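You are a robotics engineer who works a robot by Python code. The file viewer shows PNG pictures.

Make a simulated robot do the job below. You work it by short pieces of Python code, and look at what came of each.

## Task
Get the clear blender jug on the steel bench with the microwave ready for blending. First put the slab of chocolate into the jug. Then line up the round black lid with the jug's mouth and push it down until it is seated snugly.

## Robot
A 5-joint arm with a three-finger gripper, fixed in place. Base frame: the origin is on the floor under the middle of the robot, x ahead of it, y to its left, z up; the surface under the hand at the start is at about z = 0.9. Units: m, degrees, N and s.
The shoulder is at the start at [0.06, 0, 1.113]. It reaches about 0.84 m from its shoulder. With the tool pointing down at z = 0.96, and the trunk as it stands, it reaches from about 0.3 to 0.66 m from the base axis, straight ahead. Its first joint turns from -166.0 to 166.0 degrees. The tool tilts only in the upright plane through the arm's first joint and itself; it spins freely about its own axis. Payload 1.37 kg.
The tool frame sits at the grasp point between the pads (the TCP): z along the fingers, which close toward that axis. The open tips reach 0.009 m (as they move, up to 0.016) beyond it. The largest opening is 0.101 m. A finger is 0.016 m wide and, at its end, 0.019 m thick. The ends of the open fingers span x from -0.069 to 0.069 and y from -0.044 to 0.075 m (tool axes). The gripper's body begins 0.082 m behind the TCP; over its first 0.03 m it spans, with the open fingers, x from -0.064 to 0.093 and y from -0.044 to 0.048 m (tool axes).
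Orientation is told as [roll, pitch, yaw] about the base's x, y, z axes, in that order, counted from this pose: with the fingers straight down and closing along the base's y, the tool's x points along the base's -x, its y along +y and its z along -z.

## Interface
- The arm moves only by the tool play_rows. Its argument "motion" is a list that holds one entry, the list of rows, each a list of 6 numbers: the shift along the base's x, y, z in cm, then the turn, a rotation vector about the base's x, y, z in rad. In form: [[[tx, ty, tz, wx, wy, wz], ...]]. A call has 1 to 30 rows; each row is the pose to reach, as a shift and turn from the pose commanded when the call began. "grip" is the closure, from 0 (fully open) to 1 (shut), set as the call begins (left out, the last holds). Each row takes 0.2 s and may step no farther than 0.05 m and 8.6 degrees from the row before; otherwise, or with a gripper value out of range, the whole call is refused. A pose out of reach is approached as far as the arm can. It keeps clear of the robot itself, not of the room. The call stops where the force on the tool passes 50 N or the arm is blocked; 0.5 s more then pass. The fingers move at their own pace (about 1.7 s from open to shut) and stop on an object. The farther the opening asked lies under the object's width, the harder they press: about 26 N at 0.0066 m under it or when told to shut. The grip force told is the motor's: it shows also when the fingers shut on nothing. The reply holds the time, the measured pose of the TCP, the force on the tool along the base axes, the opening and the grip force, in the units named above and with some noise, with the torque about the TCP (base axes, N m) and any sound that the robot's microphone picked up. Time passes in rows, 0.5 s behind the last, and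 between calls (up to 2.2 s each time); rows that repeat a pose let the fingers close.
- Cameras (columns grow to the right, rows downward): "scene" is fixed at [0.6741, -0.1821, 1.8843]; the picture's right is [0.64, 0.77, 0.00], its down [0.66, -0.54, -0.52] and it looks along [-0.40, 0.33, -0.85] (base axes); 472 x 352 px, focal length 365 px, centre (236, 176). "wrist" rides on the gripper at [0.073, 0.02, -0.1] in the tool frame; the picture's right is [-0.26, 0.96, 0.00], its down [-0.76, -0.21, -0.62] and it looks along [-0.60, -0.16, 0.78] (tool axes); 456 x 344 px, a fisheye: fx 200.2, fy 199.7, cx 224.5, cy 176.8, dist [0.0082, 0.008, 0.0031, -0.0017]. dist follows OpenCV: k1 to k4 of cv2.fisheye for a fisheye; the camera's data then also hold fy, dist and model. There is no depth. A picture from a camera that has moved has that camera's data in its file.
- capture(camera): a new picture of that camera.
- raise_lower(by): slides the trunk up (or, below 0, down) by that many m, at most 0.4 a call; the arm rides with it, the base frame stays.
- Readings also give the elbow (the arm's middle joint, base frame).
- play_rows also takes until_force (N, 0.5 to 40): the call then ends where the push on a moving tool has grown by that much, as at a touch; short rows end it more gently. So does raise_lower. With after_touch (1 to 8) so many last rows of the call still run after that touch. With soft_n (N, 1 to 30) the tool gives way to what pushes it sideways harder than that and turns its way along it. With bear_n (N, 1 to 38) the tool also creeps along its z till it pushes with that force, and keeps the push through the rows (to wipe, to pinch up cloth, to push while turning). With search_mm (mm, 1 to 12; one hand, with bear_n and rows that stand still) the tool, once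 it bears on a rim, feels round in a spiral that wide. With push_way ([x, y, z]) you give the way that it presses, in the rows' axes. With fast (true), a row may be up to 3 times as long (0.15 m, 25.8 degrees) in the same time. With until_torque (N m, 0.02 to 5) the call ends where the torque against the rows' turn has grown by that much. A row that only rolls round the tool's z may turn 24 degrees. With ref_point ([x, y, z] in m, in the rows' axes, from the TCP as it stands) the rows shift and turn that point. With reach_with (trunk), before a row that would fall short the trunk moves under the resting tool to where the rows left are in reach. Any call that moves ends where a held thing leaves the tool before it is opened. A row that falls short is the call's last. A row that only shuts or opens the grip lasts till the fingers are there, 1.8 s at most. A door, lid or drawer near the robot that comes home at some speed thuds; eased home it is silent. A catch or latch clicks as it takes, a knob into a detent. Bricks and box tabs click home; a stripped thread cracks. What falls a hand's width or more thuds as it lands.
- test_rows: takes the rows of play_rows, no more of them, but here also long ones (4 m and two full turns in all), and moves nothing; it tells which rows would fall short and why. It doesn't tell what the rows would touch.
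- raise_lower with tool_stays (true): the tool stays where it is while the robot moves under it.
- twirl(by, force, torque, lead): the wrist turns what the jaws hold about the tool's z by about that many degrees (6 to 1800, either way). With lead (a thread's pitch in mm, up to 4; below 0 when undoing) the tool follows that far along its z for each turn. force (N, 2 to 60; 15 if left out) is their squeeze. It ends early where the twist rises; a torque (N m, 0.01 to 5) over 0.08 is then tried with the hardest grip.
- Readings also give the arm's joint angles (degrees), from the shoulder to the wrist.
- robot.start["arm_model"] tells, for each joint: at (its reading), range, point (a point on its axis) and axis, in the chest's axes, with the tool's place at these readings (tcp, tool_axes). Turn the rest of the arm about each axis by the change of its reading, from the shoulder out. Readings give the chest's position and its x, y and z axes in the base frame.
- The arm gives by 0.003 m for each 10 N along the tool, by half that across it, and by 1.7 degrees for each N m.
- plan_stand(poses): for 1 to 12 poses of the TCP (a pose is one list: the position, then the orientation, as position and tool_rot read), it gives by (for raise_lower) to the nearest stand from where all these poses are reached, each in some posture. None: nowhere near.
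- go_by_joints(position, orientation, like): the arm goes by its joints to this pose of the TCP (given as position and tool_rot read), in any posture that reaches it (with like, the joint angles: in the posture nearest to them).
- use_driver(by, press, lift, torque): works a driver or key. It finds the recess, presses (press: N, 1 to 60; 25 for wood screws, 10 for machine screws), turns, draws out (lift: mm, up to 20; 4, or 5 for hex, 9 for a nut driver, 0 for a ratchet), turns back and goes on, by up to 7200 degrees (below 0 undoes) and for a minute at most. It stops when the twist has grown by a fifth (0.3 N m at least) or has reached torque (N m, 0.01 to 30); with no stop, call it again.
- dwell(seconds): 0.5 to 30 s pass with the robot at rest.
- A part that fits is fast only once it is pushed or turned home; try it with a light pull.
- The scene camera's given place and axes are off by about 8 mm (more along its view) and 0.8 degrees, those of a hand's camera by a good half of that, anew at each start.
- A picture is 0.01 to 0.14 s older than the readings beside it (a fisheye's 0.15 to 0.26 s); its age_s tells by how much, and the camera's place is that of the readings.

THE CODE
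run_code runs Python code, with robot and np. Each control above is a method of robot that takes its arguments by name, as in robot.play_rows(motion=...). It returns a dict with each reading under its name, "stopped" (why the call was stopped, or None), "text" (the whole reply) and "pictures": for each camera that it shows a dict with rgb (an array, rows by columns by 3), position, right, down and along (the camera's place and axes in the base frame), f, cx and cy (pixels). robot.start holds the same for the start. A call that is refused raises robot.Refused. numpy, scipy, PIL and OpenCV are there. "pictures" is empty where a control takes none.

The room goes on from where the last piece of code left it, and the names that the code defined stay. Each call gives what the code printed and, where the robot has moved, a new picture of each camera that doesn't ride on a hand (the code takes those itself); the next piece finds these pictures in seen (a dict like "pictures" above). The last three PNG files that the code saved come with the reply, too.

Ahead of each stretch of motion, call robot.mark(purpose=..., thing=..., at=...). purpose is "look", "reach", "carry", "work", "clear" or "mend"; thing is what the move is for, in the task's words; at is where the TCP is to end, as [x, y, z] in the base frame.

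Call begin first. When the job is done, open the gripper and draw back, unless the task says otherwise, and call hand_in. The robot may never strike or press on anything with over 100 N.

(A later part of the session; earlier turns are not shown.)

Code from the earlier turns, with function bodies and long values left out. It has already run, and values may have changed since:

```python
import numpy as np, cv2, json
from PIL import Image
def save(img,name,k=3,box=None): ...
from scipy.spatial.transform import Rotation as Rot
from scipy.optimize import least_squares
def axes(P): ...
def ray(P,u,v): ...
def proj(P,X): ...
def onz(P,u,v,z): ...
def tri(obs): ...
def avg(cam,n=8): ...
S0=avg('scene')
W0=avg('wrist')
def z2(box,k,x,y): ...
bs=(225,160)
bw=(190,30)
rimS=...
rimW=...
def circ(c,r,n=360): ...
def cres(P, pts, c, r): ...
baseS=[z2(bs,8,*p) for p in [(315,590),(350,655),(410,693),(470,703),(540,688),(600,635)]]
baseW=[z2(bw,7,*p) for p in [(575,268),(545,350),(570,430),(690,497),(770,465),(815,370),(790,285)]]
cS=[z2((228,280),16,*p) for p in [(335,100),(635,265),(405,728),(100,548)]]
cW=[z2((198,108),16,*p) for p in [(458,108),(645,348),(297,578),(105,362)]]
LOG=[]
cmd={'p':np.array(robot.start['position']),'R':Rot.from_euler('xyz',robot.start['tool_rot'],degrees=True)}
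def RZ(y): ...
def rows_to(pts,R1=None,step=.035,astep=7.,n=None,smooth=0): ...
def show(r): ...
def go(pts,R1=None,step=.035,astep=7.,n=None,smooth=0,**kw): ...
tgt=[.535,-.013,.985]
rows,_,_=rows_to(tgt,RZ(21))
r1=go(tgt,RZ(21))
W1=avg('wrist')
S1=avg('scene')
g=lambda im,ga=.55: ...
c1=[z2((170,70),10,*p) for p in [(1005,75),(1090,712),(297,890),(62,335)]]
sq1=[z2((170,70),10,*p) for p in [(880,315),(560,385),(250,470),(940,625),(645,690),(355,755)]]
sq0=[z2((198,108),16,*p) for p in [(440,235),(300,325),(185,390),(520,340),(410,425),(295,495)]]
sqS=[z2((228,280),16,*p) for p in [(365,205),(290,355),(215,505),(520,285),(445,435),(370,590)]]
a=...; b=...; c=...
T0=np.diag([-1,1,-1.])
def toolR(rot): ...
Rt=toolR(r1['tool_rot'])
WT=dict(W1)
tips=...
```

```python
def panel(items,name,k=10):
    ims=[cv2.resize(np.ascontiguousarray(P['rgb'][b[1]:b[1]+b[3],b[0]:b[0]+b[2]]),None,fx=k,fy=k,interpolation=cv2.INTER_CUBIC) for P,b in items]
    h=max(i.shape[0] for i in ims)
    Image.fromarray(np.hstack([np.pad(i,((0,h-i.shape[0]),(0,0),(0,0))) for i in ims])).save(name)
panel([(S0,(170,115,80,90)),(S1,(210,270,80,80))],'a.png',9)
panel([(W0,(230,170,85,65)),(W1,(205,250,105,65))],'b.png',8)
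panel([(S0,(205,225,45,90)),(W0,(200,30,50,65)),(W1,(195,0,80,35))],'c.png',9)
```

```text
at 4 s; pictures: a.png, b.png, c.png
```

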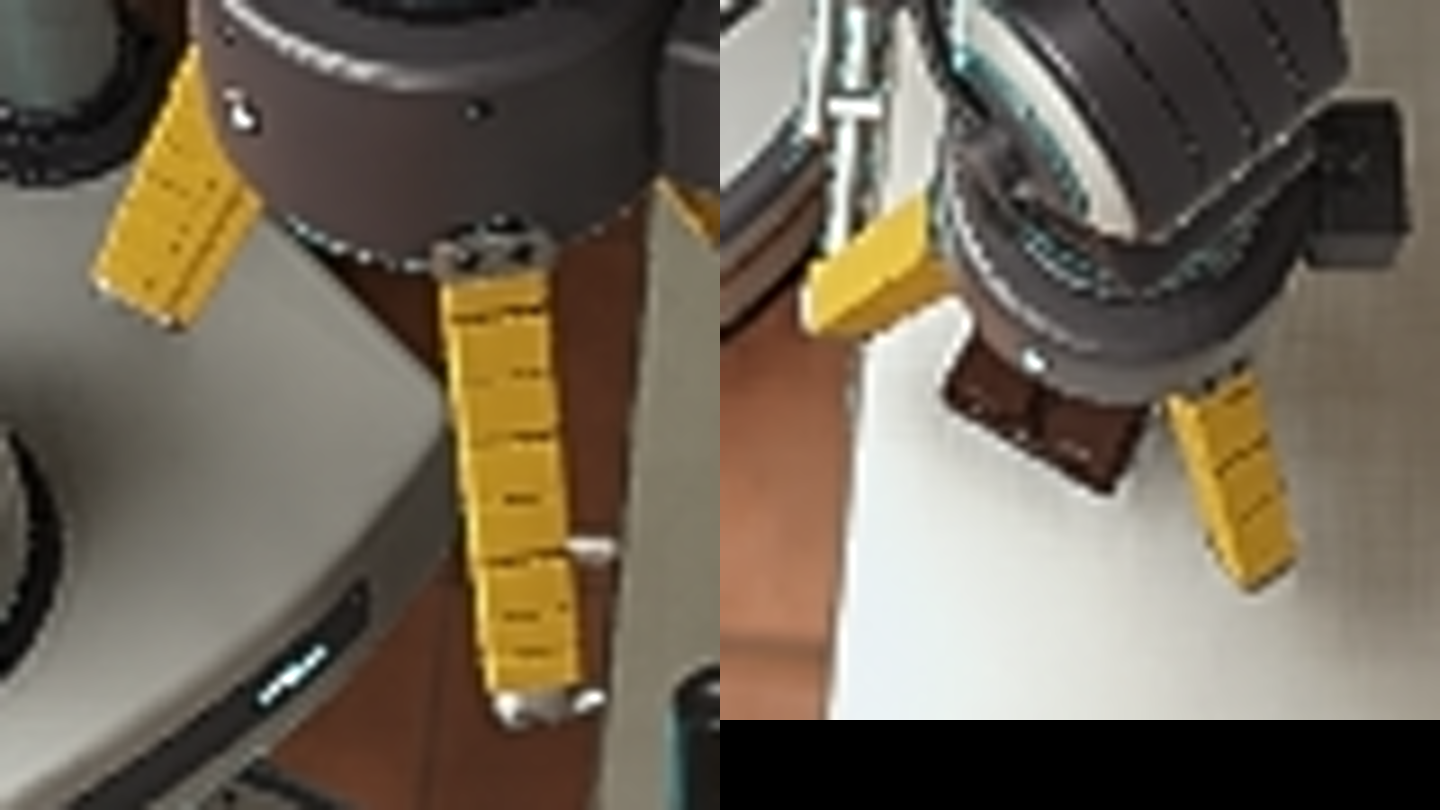

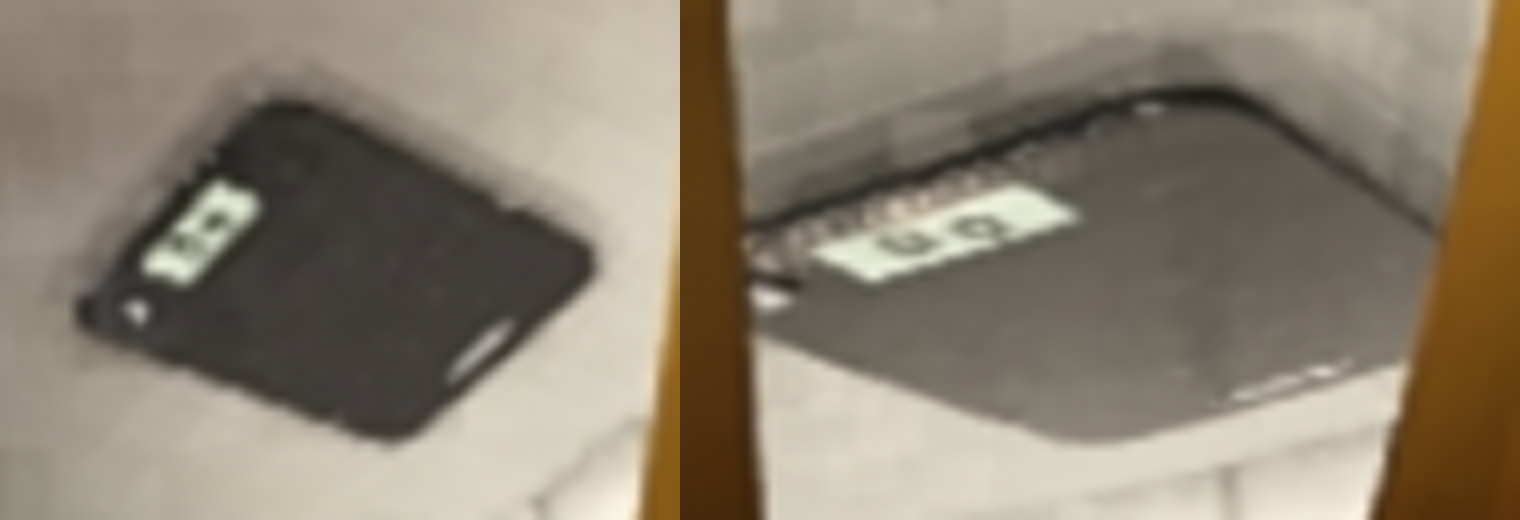

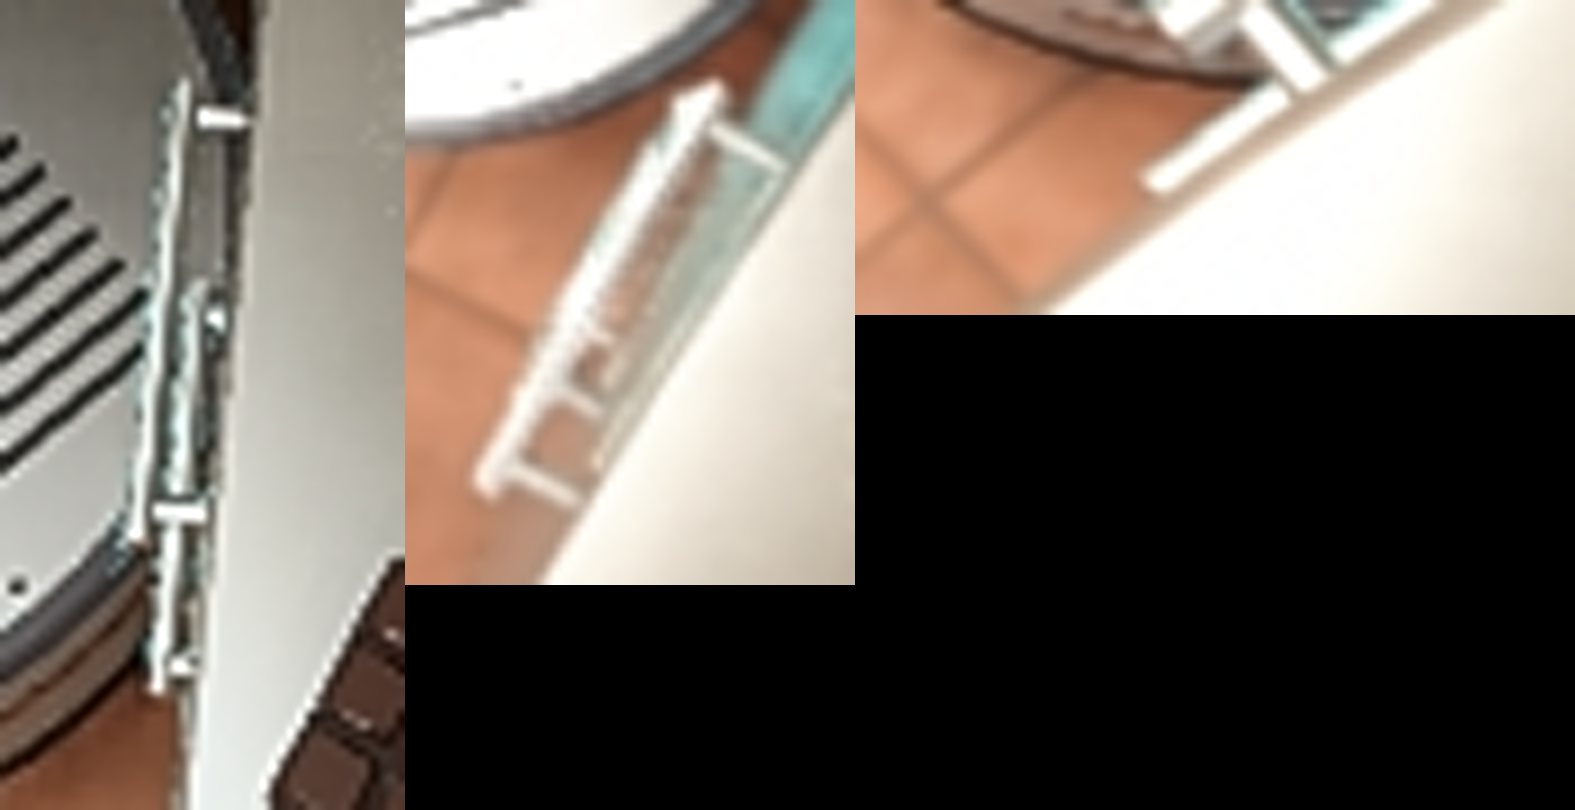

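```python
def ortho(P,x0,x1,y0,y1,z,res):
    xs=np.arange(x0,x1,res); ys=np.arange(y1,y0,-res); X,Y=np.meshgrid(xs,ys)
    pts=np.c_[X.ravel(),Y.ravel(),np.full(X.size,z)]
    uv=proj(P,pts).astype(np.float32)
    uv[((pts-P['position'])@P['along'])<0.01]=-10
    return cv2.remap(P['rgb'],uv[:,0].reshape(X.shape),uv[:,1].reshape(X.shape),cv2.INTER_CUBIC)
def enh(im):
    gr=cv2.cvtColor(im,cv2.COLOR_RGB2GRAY).astype(np.float32); d=gr/(cv2.GaussianBlur(gr,(0,0),10)+1)
    return np.clip(128+(d-1)*700,0,255).astype(np.uint8)
for P,n in ((S1,'a'),(W0,'b'),(W1,'c')):
    Image.fromarray(enh(ortho(P,-.6,1.0,-1.2,.2,0,.002))).save(n+'.png')
```

```text
at 4 s; pictures: a.png, b.png, c.png
```

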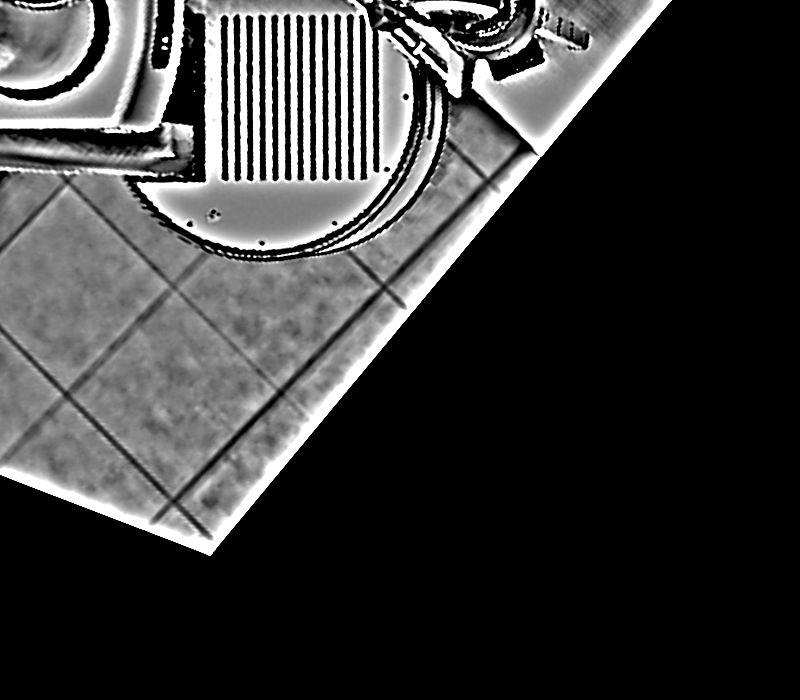

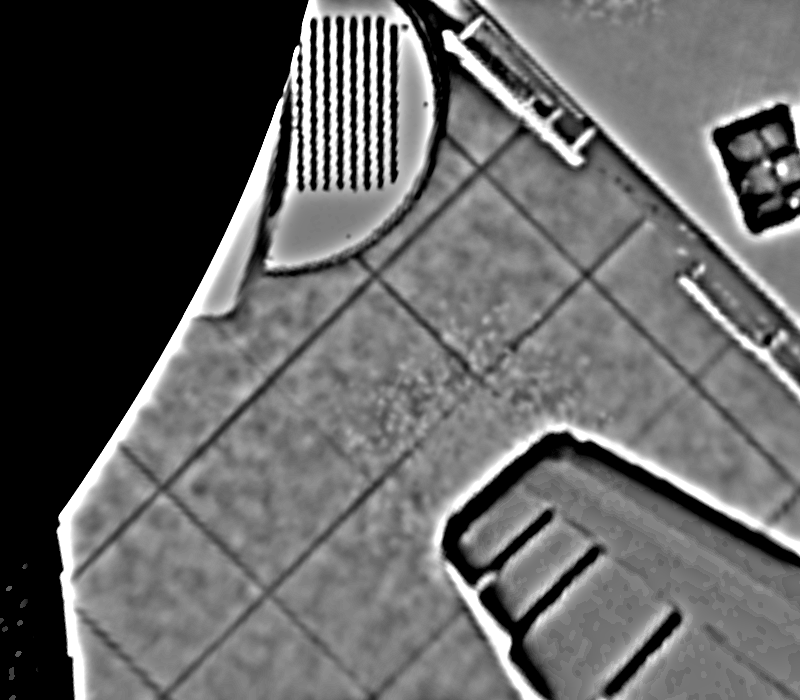

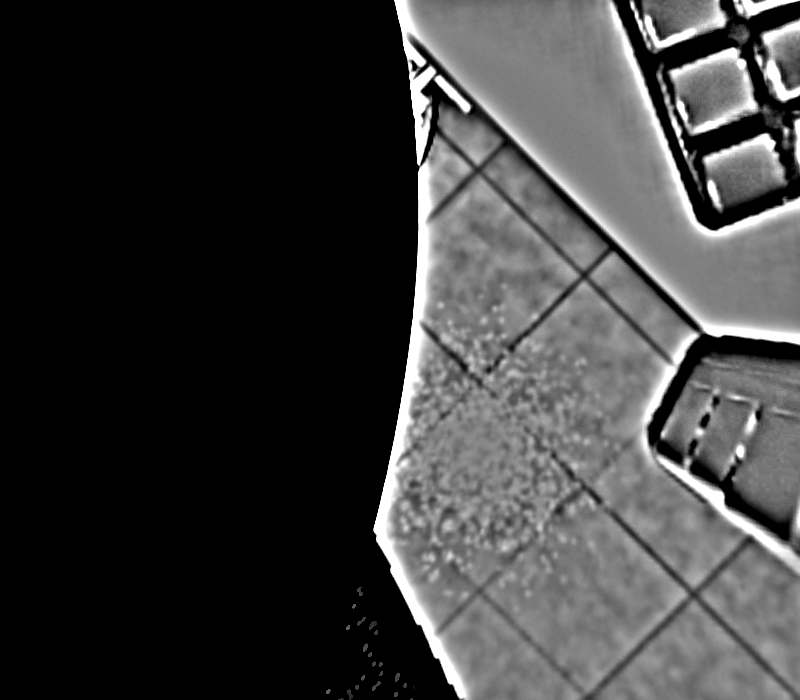

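```python
def fix(P,e):
    Q=dict(P); A=axes(P)
    Q['position']=P['position']+e[:3]@A
    A2=Rot.from_rotvec(e[3:6]).as_matrix().T@A
    Q['right'],Q['down'],Q['along']=A2
    return Q
V={'S':S0,'W0':W0,'W1':W1}
def fl(P,x,y): return proj(P,[-.6+x*.002,.2-y*.002,0])[0]
floor=[('S',fl(S0,x,y),ij) for x,y,ij in [(491,181,(0,0)),(385,288,(0,1)),(280,394,(0,2)),(174,500,(0,3)),(174,287,(-1,2)),(67,393,(-1,3)),(66,180,(-2,2))]]
floor+=[('W0',fl(W0,x,y),ij) for x,y,ij in [(479,168,(0,0)),(376,275,(0,1)),(163,488,(0,3)),(587,274,(1,0)),(480,380,(1,1)),(267,594,(1,3)),(693,379,(2,0))]]
floor+=[('W1',fl(W1,x,y),ij) for x,y,ij in [(479,171,(0,0)),(585,274,(1,0)),(480,381,(1,1)),(693,595,(3,1)),(481,592,(2,2))]]
pts=[]
for a,b,c in zip(sq1,sq0,sqS): pts.append([('W1',a,1.),('W0',b,.7),('S',c,.5)])
for a,b in zip([(222,178),(264,202),(183,288),(138,265),(480,355)],[(1020,180),(1085,215),(870,283),(808,252),(1288,382)]):
    pts.append([('W0',z2((230,170),8,*a),.6),('W1',z2((205,250),8,b[0]-680,b[1]),.6)])
pts.append([('S',z2((205,225),9,184,78),.7),('W0',z2((200,30),9,715-405,88),.7)])
pts.append([('S',z2((205,225),9,135,540),.7),('W0',z2((200,30),9,485-405,490),.7)])
pts.append([('S',(897/3-.33,410/3-.33),1.2),('W0',(1113/3-.33,18/3-.33),1.5)])
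pts.append([('S',z2(bs,8,280,262),.8),('W0',z2(bw,7,672,272),.8)])
pts.append([('S',(1100/3-.33,727/3-.33),2.),('W1',(1315/3-.33,718/3-.33),3.)])
poses={'0':(np.array(robot.start['position']),toolR(robot.start['tool_rot'])),'1':(np.array(r1['position']),toolR(r1['tool_rot']))}
def fing(a,r,t,z):
    a=np.radians(a); return np.array([r*np.cos(a)-t*np.sin(a),r*np.sin(a)+t*np.cos(a),z])
# (view,pose,finger angle,in/out,tangent sign,pixel)
fobs=[('W1','1',-30,'i',1,z2((95,75),10,462,262)),('W1','1',-30,'o',1,z2((95,75),10,150,92)),
      ('W1','1',90,'i',-1,z2((310,135),10,100,108)),('W1','1',90,'o',-1,z2((310,135),10,445,115)),
      ('W1','1',210,'i',1,z2((175,222),10,180,118)),('W1','1',210,'i',-1,z2((175,222),10,365,150)),
      ('S','0',210,'o',1,z2((170,115),9,492,715)),('S','0',210,'o',-1,z2((170,115),9,583,705)),
      ('S','0',-30,'o',-1,z2((170,115),9,90,282)),('S','0',-30,'i',-1,z2((170,115),9,180,335)),
      ('S','1',210,'o',1,z2((210,270),9,1250-720,595)),('S','1',210,'o',-1,z2((210,270),9,1302-720,560)),
      ('S','1',-30,'o',-1,z2((210,270),9,805-720,333)),('S','1',-30,'o',1,z2((210,270),9,803-720,268))]
X0=np.array([tri([(V[v],*p) for v,p,_ in o])[0] for o in pts])
def unpack(x): return x[:6],x[6:12],x[12:16],x[16:21],x[21:25],x[25:].reshape(-1,3)
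def resid(x,verbose=False):
    es,ew,gd,fg,jg,X=unpack(x); C={k:fix(P,es if k=='S' else ew) for k,P in V.items()}
    R=[es[:3]/[.006,.006,.012],es[3:]/.012,ew[:3]/[.004,.004,.008],ew[3:]/.008]
    e1=np.array([np.cos(gd[2]),np.sin(gd[2])]); e2=np.array([e1[1],-e1[0]])
    R.append(np.concatenate([(proj(C[v],np.r_[gd[:2]+gd[3]*(i*e1+j*e2),0])[0]-p)/.5 for v,p,(i,j) in floor]))
    R.append(np.concatenate([(proj(C[v],Xk)[0]-p)/sg for o,Xk in zip(pts,X) for v,p,sg in o]))
    R.append((X[:6,2]-X[:6,2].mean())/.0005)
    R.append(np.concatenate([(proj(C[v],poses[q][0]+poses[q][1]@fing(a,fg[0] if io=='i' else fg[2],t*fg[4],fg[1] if io=='i' else fg[3]))[0]-p)/1. for v,q,a,io,t,p in fobs]))
    R.append((fg-[.057,.009,.075,.003,.008])/[.01,.004,.01,.006,.001])
    R.append(np.r_[cres(C['S'],rimS,jg[:3],jg[3]),cres(C['W0'],rimW,jg[:3],jg[3])]/.8)
    if verbose:
        for r in R: print(np.round(r,1))
    return np.concatenate(R)
x0=np.r_[np.zeros(12),.36,-.14,-np.pi/4,.3,.057,.009,.075,.003,.008,.435,.2,1.09,.068,X0.ravel()]
f=least_squares(resid,x0,loss='soft_l1',x_scale=.01); resid(f.x,True)
for u in unpack(f.x): print(u)
sd=np.sqrt(np.diag(np.linalg.inv(f.jac.T@f.jac))); print('sd',sd[:28])
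es,ew=f.x[:6],f.x[6:12]
```

```text
[ 0.3 -0.9  0.1]
[1.2 0.2 0.4]
[ 1.1 -1.3  1. ]
[ 0.4 -0.8 -0.3]
[-0.1 -0.7  0.6 -0.7  0.2 -0.8  0.2 -0.2 -0.5  0.3 -0.   1.5 -0.5  2.5
  0.5  0.9 -0.  -1.1  0.3 -0.9 -0.1  0.5 -0.2  0.7  0.5  0.3 -0.6  1.1
  2.2 -0.1 -0.8  0.7 -0.5 -0.5  0.3 -0.2 -1.  -0.7]
[ 0.1  0.  -0.2 -0.5  0.1  0.3 -0.4  0.5  1.4 -1.3 -0.3 -0.3 -0.3  0.5
  1.4 -0.1 -0.7 -0.5  0.3 -0.5  0.9  0.5 -0.4  0.9  0.2 -0.1  0.2 -0.2
 -0.2  0.5  0.2  0.2  0.1  0.2 -0.5 -0.1 -0.6  0.5  0.3 -0.2  0.1 -0.1
 -0.1  0.   0.3 -0.2 -0.2  0.1  0.4 -0.2 -0.2  0.1  0.5 -0.5 -0.3  0.2
  0.4 -0.1 -0.3 -0.1  0.8 -0.  -0.8 -0.2  0.1 -0.2 -0.3  0.1  0.1 -0.
 -0.1 -0.  -0.  -0.1 -0.1  0. ]
[ 0.1 -0.  -0.1  0.1  0.1 -0.1]
[ 1.6 -0.  -0.7 -0.1  0.7 -0.2 -1.   0.1 -0.   0.   0.2  0.   0.8  0.1
 -0.1 -0.2  0.   0.2 -0.4 -0.5 -0.3  0.1 -0.4  0.3 -0.2  0.   0.1  0.5]
[ 0.5 -1.2  0.5 -1.  -0.2]
[ 0.7 -0.  -0.1 -0.5  0.2 -0.2  0.5  0.   0.3  0.7  0.9  1.  -0.2  0.5
  1.2  0.5 -0.5 -0.1 -0.4 -1.  -0.5 -0.3  0.1  0.6  0.6  0.  -1.3 -1.9]
[ 0.0015 -0.0052  0.0012  0.0141  0.0023  0.0046]
[ 0.0043 -0.0051  0.0079  0.0031 -0.0067 -0.0027]
[ 0.356  -0.1388 -0.7863  0.3007]
[ 0.0621  0.0044  0.0802 -0.0031  0.0078]
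[0.4262 0.1989 1.1134 0.0678]
[[ 0.5024  0.0122  0.9218]
 [ 0.5116 -0.0126  0.9217]
 [ 0.5209 -0.0369  0.9217]
 [ 0.5283  0.022   0.9218]
 [ 0.5377 -0.0022  0.9218]
 [ 0.5468 -0.0267  0.9217]
 [ 0.7869  0.0528  0.9226]
 [ 0.8042  0.0707  0.9239]
 [ 0.8492  0.0259  0.9244]
 [ 0.8265  0.0086  0.9257]
 [ 0.942   0.166   0.9246]
 [ 0.2904  0.0965  0.805 ]
 [ 0.4066 -0.0177  0.803 ]
 [ 0.2399  0.4454  0.9691]
 [ 0.3597  0.1607  1.0883]
 [ 0.6108  0.3146  0.9928]]
sd [0.0025 0.0038 0.0053 0.0034 0.0034 0.0029 0.0005 0.0027 0.0035 0.0018
 0.0019 0.0031 0.0028 0.003  0.0036 0.0013 0.0009 0.0044 0.0009 0.0044
 0.0004 0.001  0.0015 0.005  0.0006 0.0009 0.0009 0.0049]
at 4 s; pictures: none, as the robot has not moved
```

```python
Sc,W0c,W1c=fix(S0,es),fix(W0,ew),fix(W1,ew)
def edge_pts(P,a,b,n=15,w=4):
    gr=P['rgb'].astype(np.float32); from scipy.ndimage import map_coordinates as mc
    a=np.array(a,float);b=np.array(b,float);d=(b-a)/np.linalg.norm(b-a);nn=np.array([-d[1],d[0]]);out=[]
    s=np.arange(-w,w,.1)
    for t in np.linspace(0,1,n):
        q=a+t*(b-a)+np.outer(s,nn); v=np.array([mc(gr[...,c],[q[:,1],q[:,0]],order=3) for c in range(3)])
        gm=np.abs(np.gradient(v,axis=1).sum(0)); out.append(q[np.argmax(gm)])
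    return np.array(out)
E={'S':(Sc,np.vstack([edge_pts(S0,(227.5,305),(222.5,347)),edge_pts(S0,(237.5,198),(233.5,232))])),'W0':(W0c,edge_pts(W0,(241,57),(192,133))),'W1':(W1c,edge_pts(W1,(150,94),(240,14),w=5))}
nrm=np.array([np.sin(.7863),np.cos(.7863)])
for k,(P,pp) in E.items():
    print(k,[ (z,np.round(np.median([onz(P,u,v,z)[:2]@nrm for u,v in pp]),4)) for z in (.89,.9,.91)])
baseW1=[(x/3-.33,y/3-.33) for x,y in [(1222,122),(1203,170),(1195,230),(1205,290),(1235,330)]]
for z in (.895,.9,.905,.91):
    ff=least_squares(lambda p:np.r_[cres(Sc,baseS,np.r_[p[:2],z],p[2]),cres(W0c,baseW[:3],np.r_[p[:2],z],p[2]),cres(W1c,baseW1,np.r_[p[:2],z],p[2])],[.43,.2,.055]);print(z,ff.x,ff.cost)
for z in (.9,.905,.91,.915): print(z,[onz(W1c,*a,z)[:2] for a in c1],[onz(Sc,*a,z)[:2] for a in cS])
Image.fromarray(np.hstack([ortho(P,.46,.59,-.075,.06,.92,.00025) for P in (Sc,W0c,W1c)])).save('a.png')
```

```text
S [(0.89, np.float64(0.3024)), (0.9, np.float64(0.3029)), (0.91, np.float64(0.3034))]
W0 [(0.89, np.float64(0.3041)), (0.9, np.float64(0.3032)), (0.91, np.float64(0.3024))]
W1 [(0.89, np.float64(0.302)), (0.9, np.float64(0.3027)), (0.91, np.float64(0.3033))]
0.895 [0.4234 0.2121 0.0523] 21.84400122211584
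0.9 [0.4239 0.2082 0.0521] 9.637296901287394
0.905 [0.4244 0.2042 0.0519] 3.505785924734558
0.91 [0.425  0.2001 0.0517] 3.720516009659562
0.9 [array([0.4846, 0.0236]), array([0.5459, 0.0444]), array([ 0.5754, -0.0338]), array([ 0.5165, -0.0573])] [array([0.4819, 0.0242]), array([0.5343, 0.0444]), array([ 0.5639, -0.0324]), array([ 0.5117, -0.052 ])]
0.905 [array([0.484 , 0.0225]), array([0.5435, 0.0426]), array([ 0.5721, -0.0333]), array([ 0.5149, -0.0561])] [array([0.4829, 0.0232]), array([0.535 , 0.0432]), array([ 0.5644, -0.0331]), array([ 0.5126, -0.0527])]
0.91 [array([0.4833, 0.0213]), array([0.5411, 0.0409]), array([ 0.5689, -0.0328]), array([ 0.5133, -0.0549])] [array([0.4838, 0.0221]), array([0.5357, 0.0421]), array([ 0.5649, -0.0339]), array([ 0.5134, -0.0533])]
0.915 [array([0.4826, 0.0202]), array([0.5386, 0.0392]), array([ 0.5656, -0.0323]), array([ 0.5117, -0.0538])] [array([0.4848, 0.0211]), array([0.5364, 0.041 ]), array([ 0.5655, -0.0346]), array([ 0.5142, -0.0539])]
at 4 s; pictures: a.png
```

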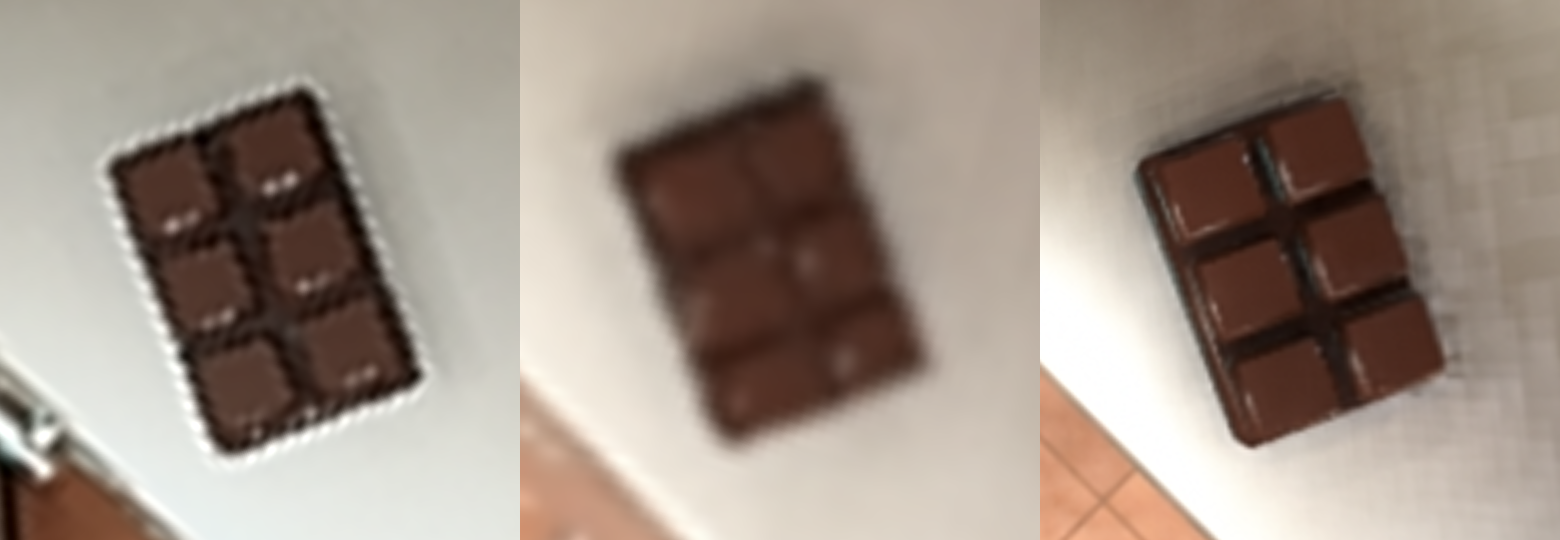

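```python
tgt=[.5236,-.0048,.9205]
robot.mark(purpose='reach',thing='slab of chocolate',at=tgt)
r2=go([[.5245,-.0055,.955],tgt],RZ(21),smooth=2,n=8,grip=.1,until_force=5)
W2=avg('wrist'); save(W2['rgb'],'w.png',3)
```

```text
clock: 6.8
position: [0.5244, -0.0051, 0.9213]
tool_rot: [0.1, 0.3, 20.8]
ft_force: [-0.2, 0.2, 0.1]
wrist_torque: [0.0, 0.01, 0.05]
opening: 0.0889
grasp_force: 1.4
joint angles: [0.8, 44.9, 0.0, 93.0, 0.0, 42.3, -21.7]
elbow: [0.3236, -0.0041, 1.3285]
joints allow a turn about the tool's z of: [190.0, -150.0]
trunk travel left (down, up): [-0.512, 0.078]
chest position: [0.0001, 0.0017, 1.1134]
chest axes: [[1.0, 0.0, -0.0003], [0.0, 1.0, -0.0007], [0.0003, 0.0007, 1.0]]
at 7 s; pictures: scene, w.png
```

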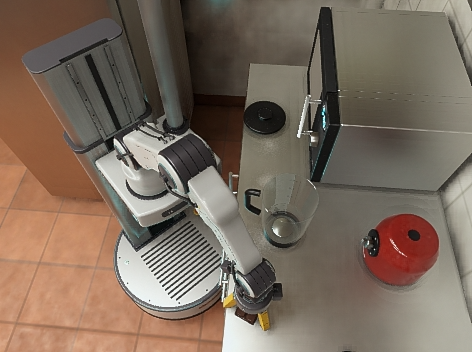

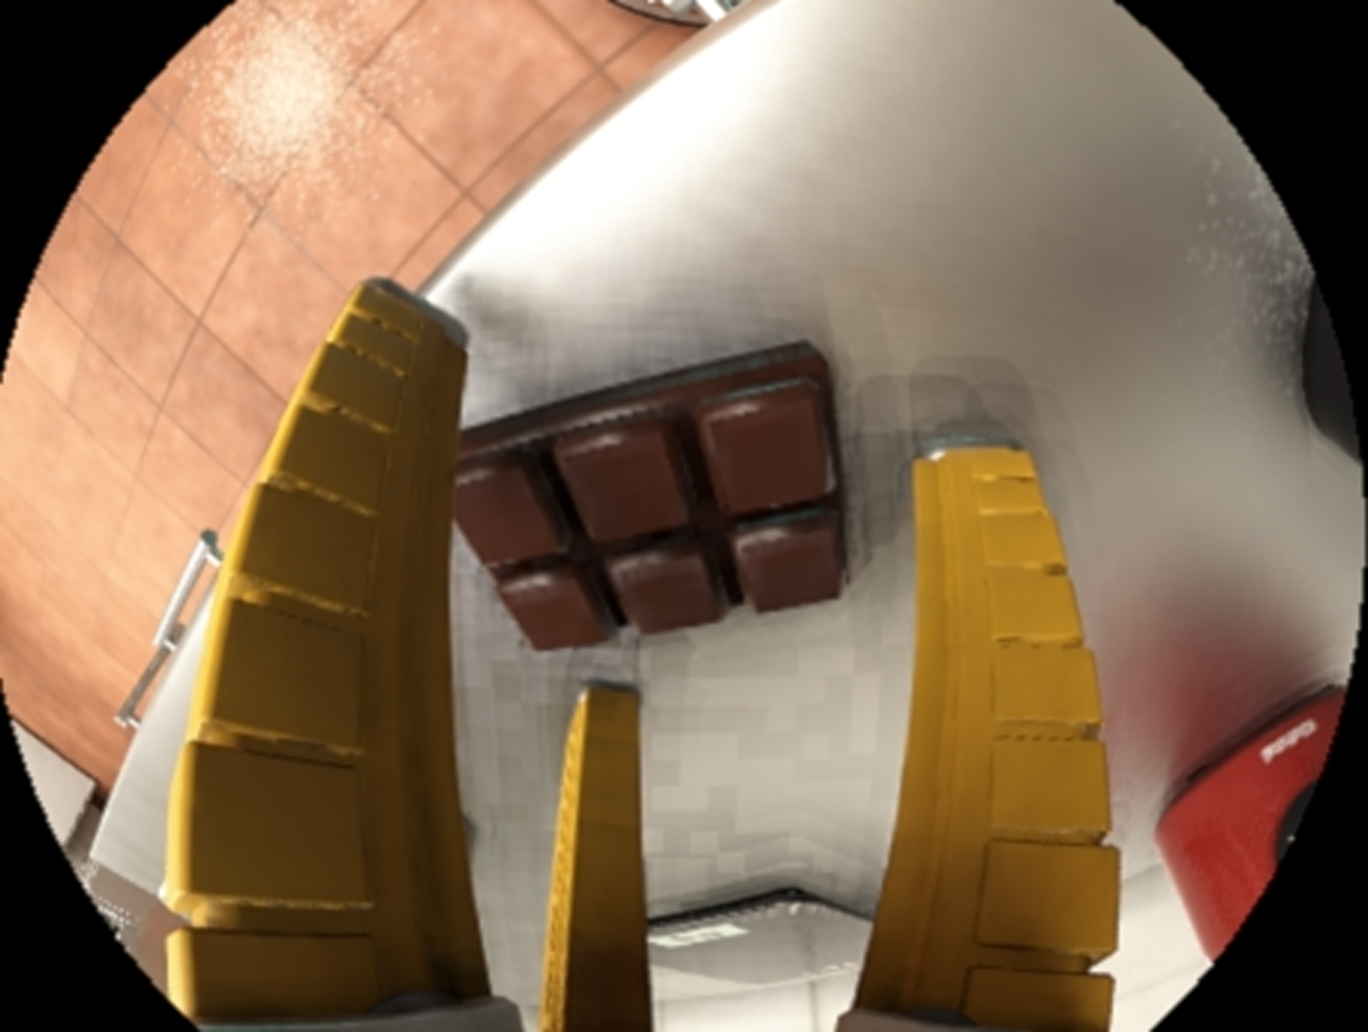

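```python
W2c=fix(W2,ew)
Image.fromarray(np.hstack([ortho(P,.44,.61,-.085,.075,.92,.00025) for P in (W1c,W2c)])).save('a.png')
sq2=[(x/3-.33,y/3-.33) for x,y in [(766,455),(625,485),(503,512),(790,568),(668,592),(555,610)]]
for a,b in zip(sq1,sq2): print(tri([(W1c,*a),(W2c,*b)]))
```

```text
(array([0.5029, 0.0119, 0.92  ]), [array([-0.7, -0. ]), array([1.1, 0.1])])
(array([ 0.5114, -0.0126,  0.9207]), [array([-0.4, -0.1]), array([0.7, 0.2])])
(array([ 0.5224, -0.0372,  0.917 ]), [array([0.1, 0.1]), array([-0.1, -0.1])])
(array([0.5308, 0.0225, 0.9173]), [array([-0.5,  0. ]), array([0.7, 0. ])])
(array([ 0.5398, -0.0024,  0.9177]), [array([-0.4, -0.1]), array([0.5, 0.1])])
(array([ 0.5494, -0.0274,  0.9165]), [array([-0.2, -0. ]), array([0.2, 0.1])])
at 7 s; pictures: a.png
```

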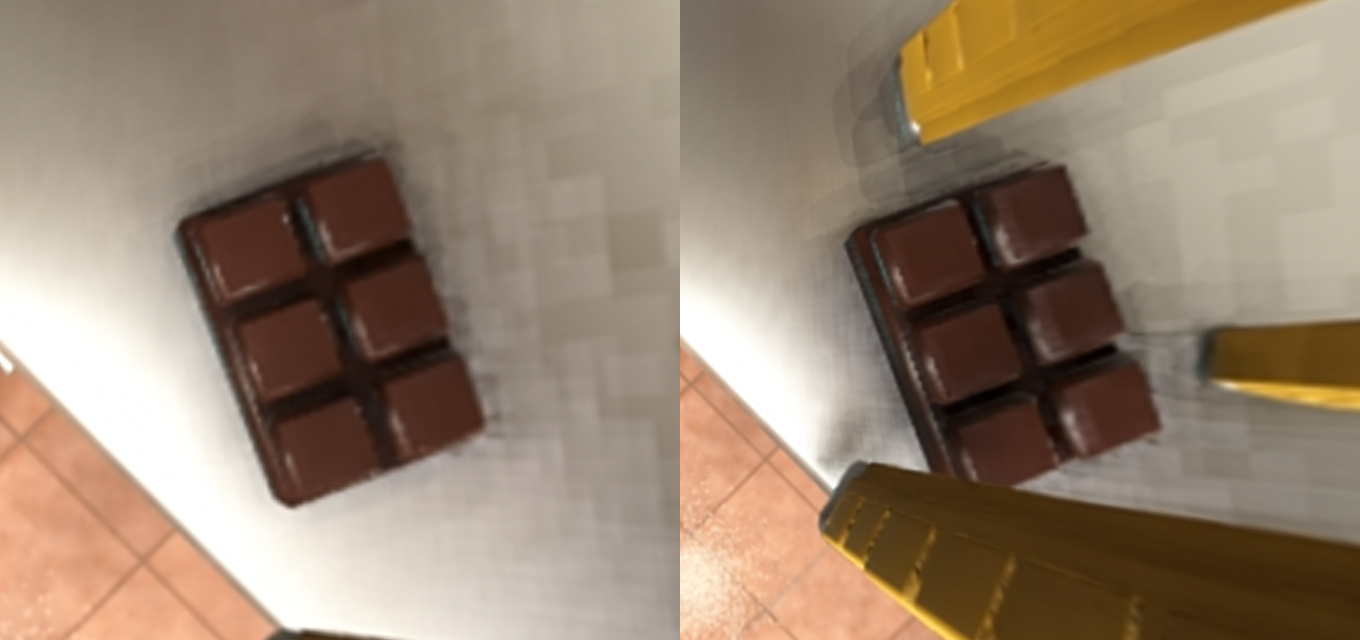

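```python
tgt=[.5243,-.0048,.9172]
robot.mark(purpose='reach',thing='slab of chocolate',at=tgt)
d=(np.array(tgt)-cmd['p'])*100
rows=[[*(d*u),0,0,0] for u in (.5,1,1,1,1)]
r3=robot.play_rows(motion=[rows],grip=.6); cmd['p']=np.array(tgt); print(r3['text'])
W3=avg('wrist'); save(W3['rgb'],'w.png',3)
```

```text
clock: 7.8
position: [0.5253, -0.0053, 0.9164]
tool_rot: [0.1, 0.3, 20.8]
ft_force: [0.0, -0.5, 0.8]
mean force: [0.24, -0.11, 0.18]
wrist_torque: [0.04, 0.0, -0.02]
opening: 0.0625
grasp_force: 26.0
joint angles: [0.8, 45.5, 0.0, 92.8, 0.0, 42.0, -21.7]
elbow: [0.3238, -0.002, 1.3247]
joints allow a turn about the tool's z of: [190.0, -150.0]
trunk travel left (down, up): [-0.512, 0.078]
chest position: [0.0001, 0.0017, 1.1134]
chest axes: [[1.0, 0.0, -0.0003], [0.0, 1.0, -0.0007], [0.0003, 0.0007, 1.0]]
at 8 s; pictures: scene, w.png
```

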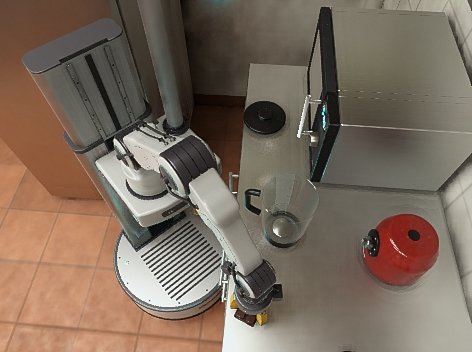

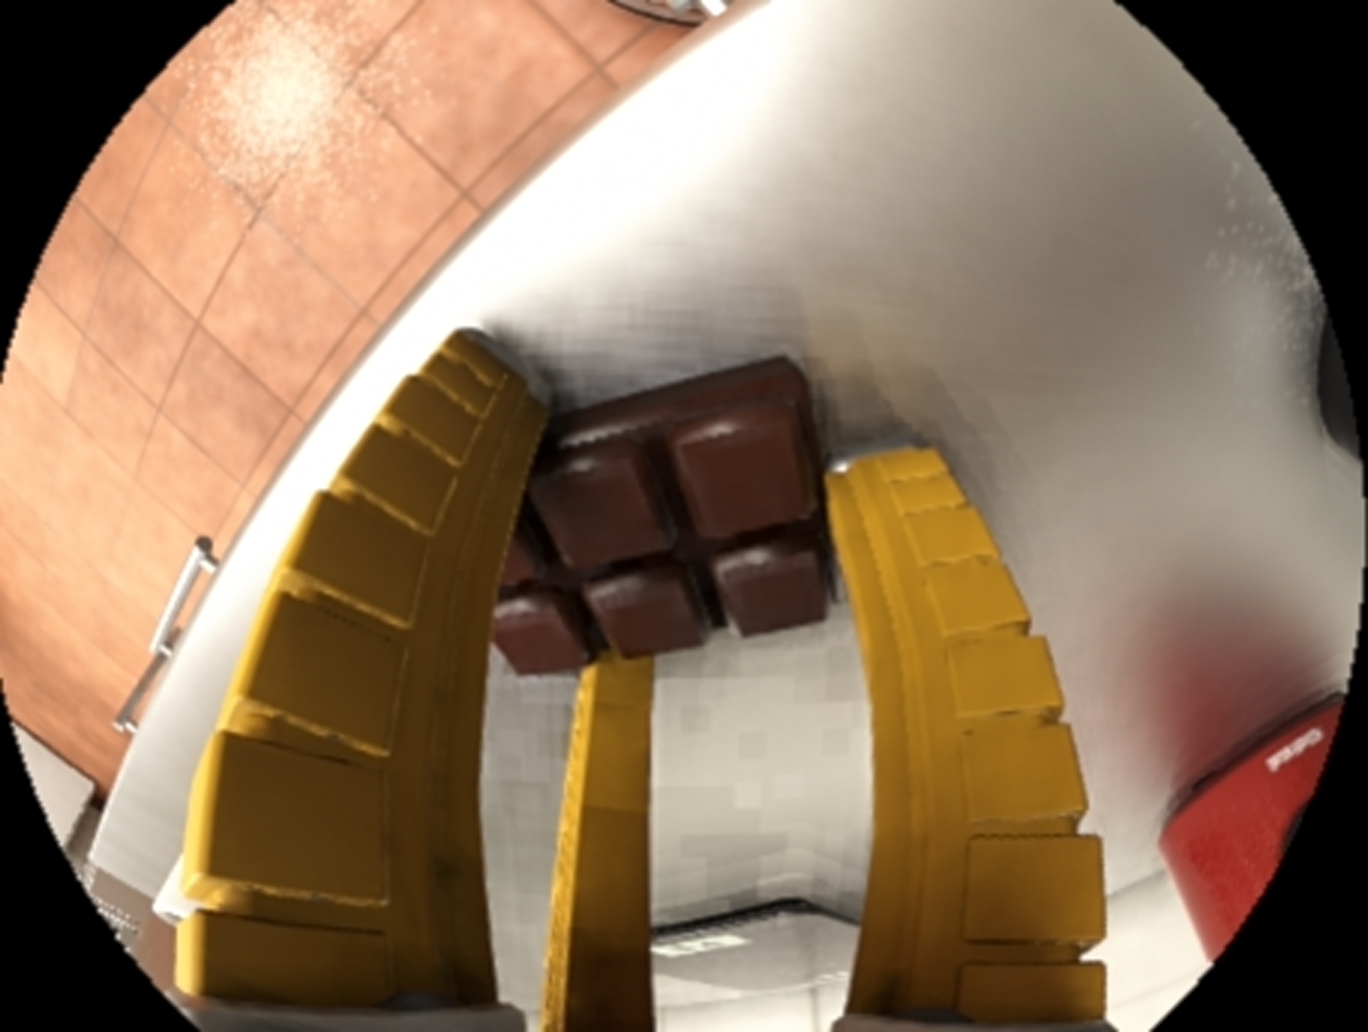

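```python
J=np.array([.426,.199,1.11])
wp=[[.524,-.003,1.02],[.51,.03,1.185],[J[0],J[1],1.16]]
p0=cmd['p'].copy(); rows,_,_=rows_to(wp,RZ(40),smooth=3)
X=p0+rows[:,:3]/100; print(np.c_[X,np.hypot(*(X[:,:2]-J[:2]).T)]); t=robot.test_rows(motion=[rows.tolist()])['text']; print(t)
if 'every row' in t:
    robot.mark(purpose='carry',thing='slab of chocolate',at=[J[0],J[1],1.04])
    r4=go(wp,RZ(40),smooth=3)
    W4=avg('wrist'); S4=avg('scene'); save(W4['rgb'],'w.png',3); save(S4['rgb'],'s.png',6,(200,90,370,270))
```

```text
[[ 0.5243 -0.0045  0.9317  0.226 ]
 [ 0.5242 -0.0042  0.9498  0.2257]
 [ 0.524  -0.0036  0.9713  0.2251]
 [ 0.5236 -0.0023  0.996   0.2237]
 [ 0.5225  0.0003  1.0232  0.2209]
 [ 0.5208  0.0044  1.0524  0.2164]
 [ 0.5186  0.0098  1.0831  0.2107]
 [ 0.5159  0.0162  1.1145  0.2037]
 [ 0.5098  0.0293  1.1435  0.1893]
 [ 0.4992  0.0512  1.1642  0.1649]
 [ 0.486   0.0781  1.1717  0.1349]
 [ 0.4729  0.1046  1.1722  0.1054]
 [ 0.4608  0.129   1.1703  0.0781]
 [ 0.4499  0.1509  1.1671  0.0537]
 [ 0.4404  0.17    1.1643  0.0323]
 [ 0.4324  0.1861  1.1619  0.0144]
 [ 0.426   0.199   1.16    0.    ]]
every row is in reach
clock: 12.3
position: [0.4267, 0.1967, 1.1616]
tool_rot: [0.0, 0.1, 40.0]
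ft_force: [0.3, -0.4, -2.3]
wrist_torque: [0.03, 0.0, 0.0]
opening: 0.0619
grasp_force: 26.3
joint angles: [-28.1, 20.8, 0.0, 81.1, 0.0, 78.3, -11.9]
elbow: [0.1952, 0.0732, 1.4177]
joints allow a turn about the tool's z of: [180.0, -160.0]
trunk travel left (down, up): [-0.512, 0.078]
chest position: [-0.001, 0.0003, 1.113]
chest axes: [[1.0, 0.0, 0.0001], [0.0, 1.0, -0.0012], [-0.0001, 0.0012, 1.0]]
at 12 s; pictures: scene, w.png, s.png
```

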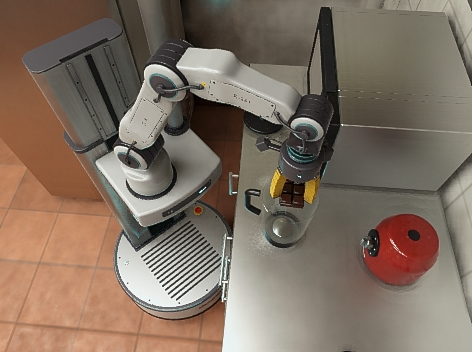

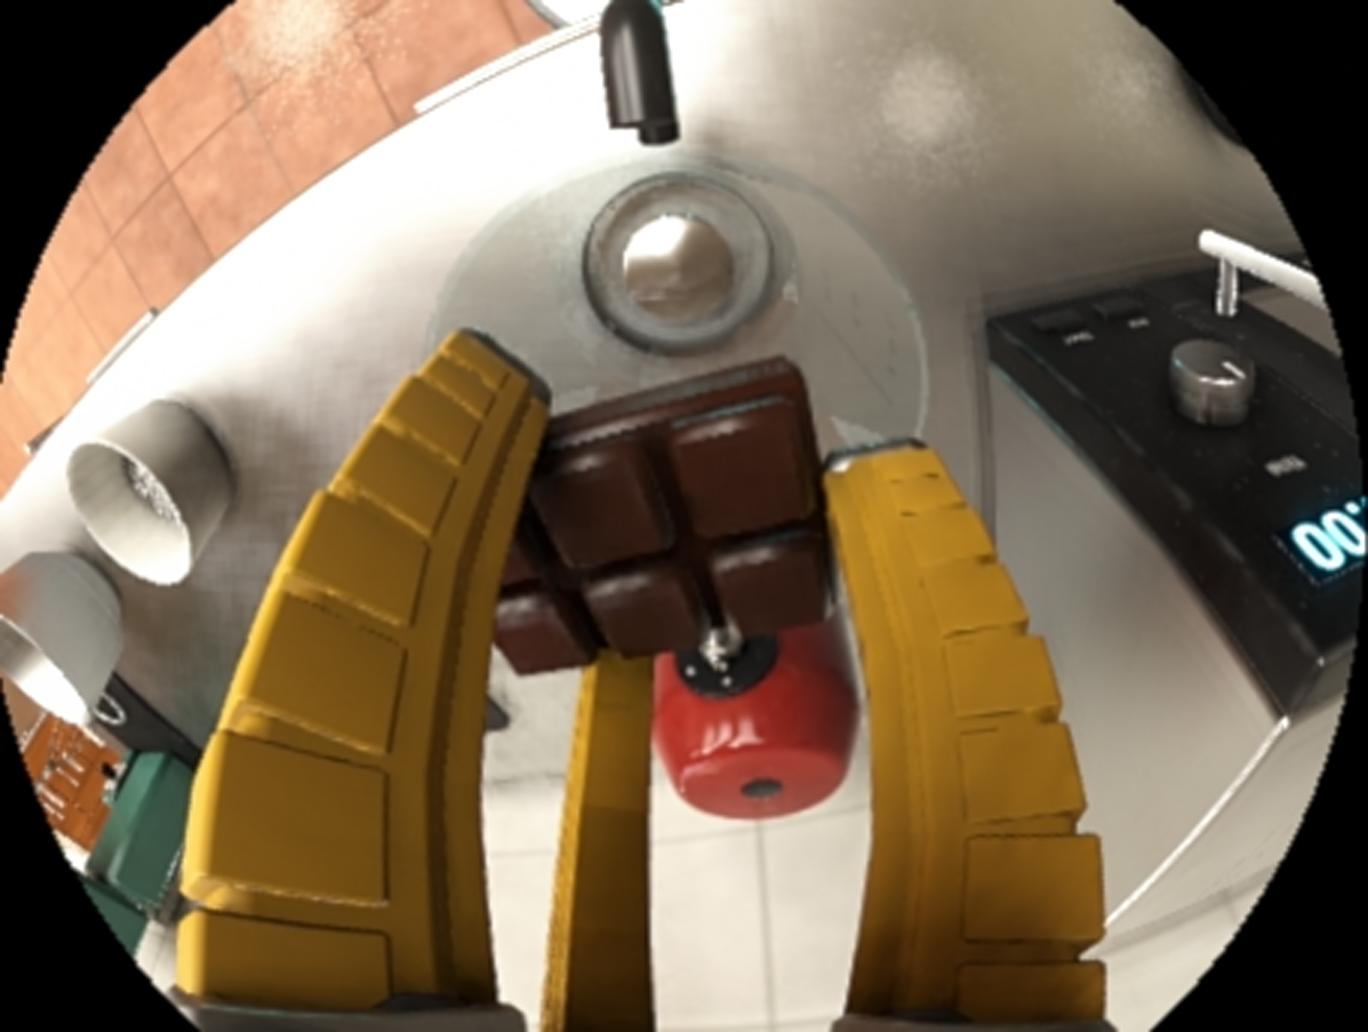

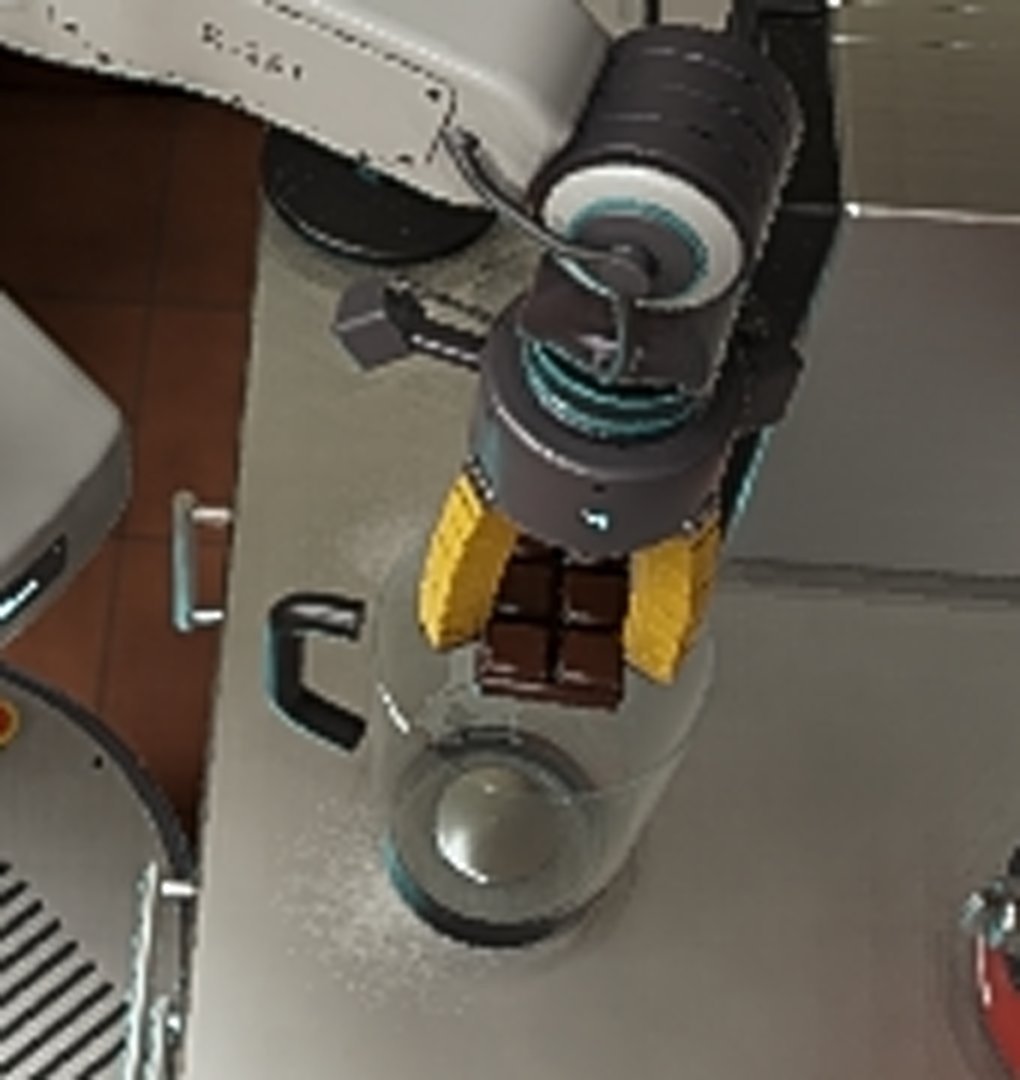

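```python
W4c=fix(W4,ew); WTc=fix(WT,ew)
def onplane(P,u,v,n,d):
    r=ray(P,u,v); return P['position']+r*(d-P['position']@n)/(r@n)
for x,y in [(935,450),(965,507),(998,562),(1028,630),(1060,715),(1083,808),(1103,900),(1105,1000),(826,470),(850,610),(873,750),(850,1000)]:
    print('A',onplane(WTc,x/3-.33,y/3-.33,np.array([1.,0,0]),.008))
n=np.array([np.sin(np.radians(30)),np.cos(np.radians(30)),0]); er=np.array([np.cos(np.radians(30)),-np.sin(np.radians(30)),0])
for x,y in [(463,332),(415,378),(375,425),(325,495),(280,590),(232,715),(188,880),(182,1000)]:
    X=onplane(WTc,x/3-.33,y/3-.33,n,.008); print('C',round(X@er,4),round(X[2],4))
def local(im,s=4,gain=6):
    gr=im.astype(np.float32).mean(2); return np.clip(128+(gr-cv2.GaussianBlur(gr,(0,0),s))*gain,0,255).astype(np.uint8)
save(W4['rgb'],'a.png',7,(130,30,325,170)); save(local(W4['rgb']),'b.png',7,(130,30,325,170))
```

```text
A [0.008  0.0554 0.0014]
A [ 0.008   0.0543 -0.0164]
A [ 0.008   0.0544 -0.0302]
A [ 0.008   0.0535 -0.0437]
A [ 0.008   0.0523 -0.0573]
A [ 0.008   0.0505 -0.0694]
A [ 0.008   0.0491 -0.0799]
A [ 0.008   0.0464 -0.0898]
A [0.008  0.0341 0.0023]
A [ 0.008   0.0308 -0.033 ]
A [ 0.008   0.0292 -0.0556]
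A [ 0.008   0.0226 -0.0835]
C 0.0541 0.0035
C 0.0549 -0.0168
C 0.0548 -0.0306
C 0.0543 -0.0451
C 0.0527 -0.0581
C 0.0509 -0.0708
C 0.0489 -0.084
C 0.0467 -0.092
at 12 s; pictures: a.png, b.png
```

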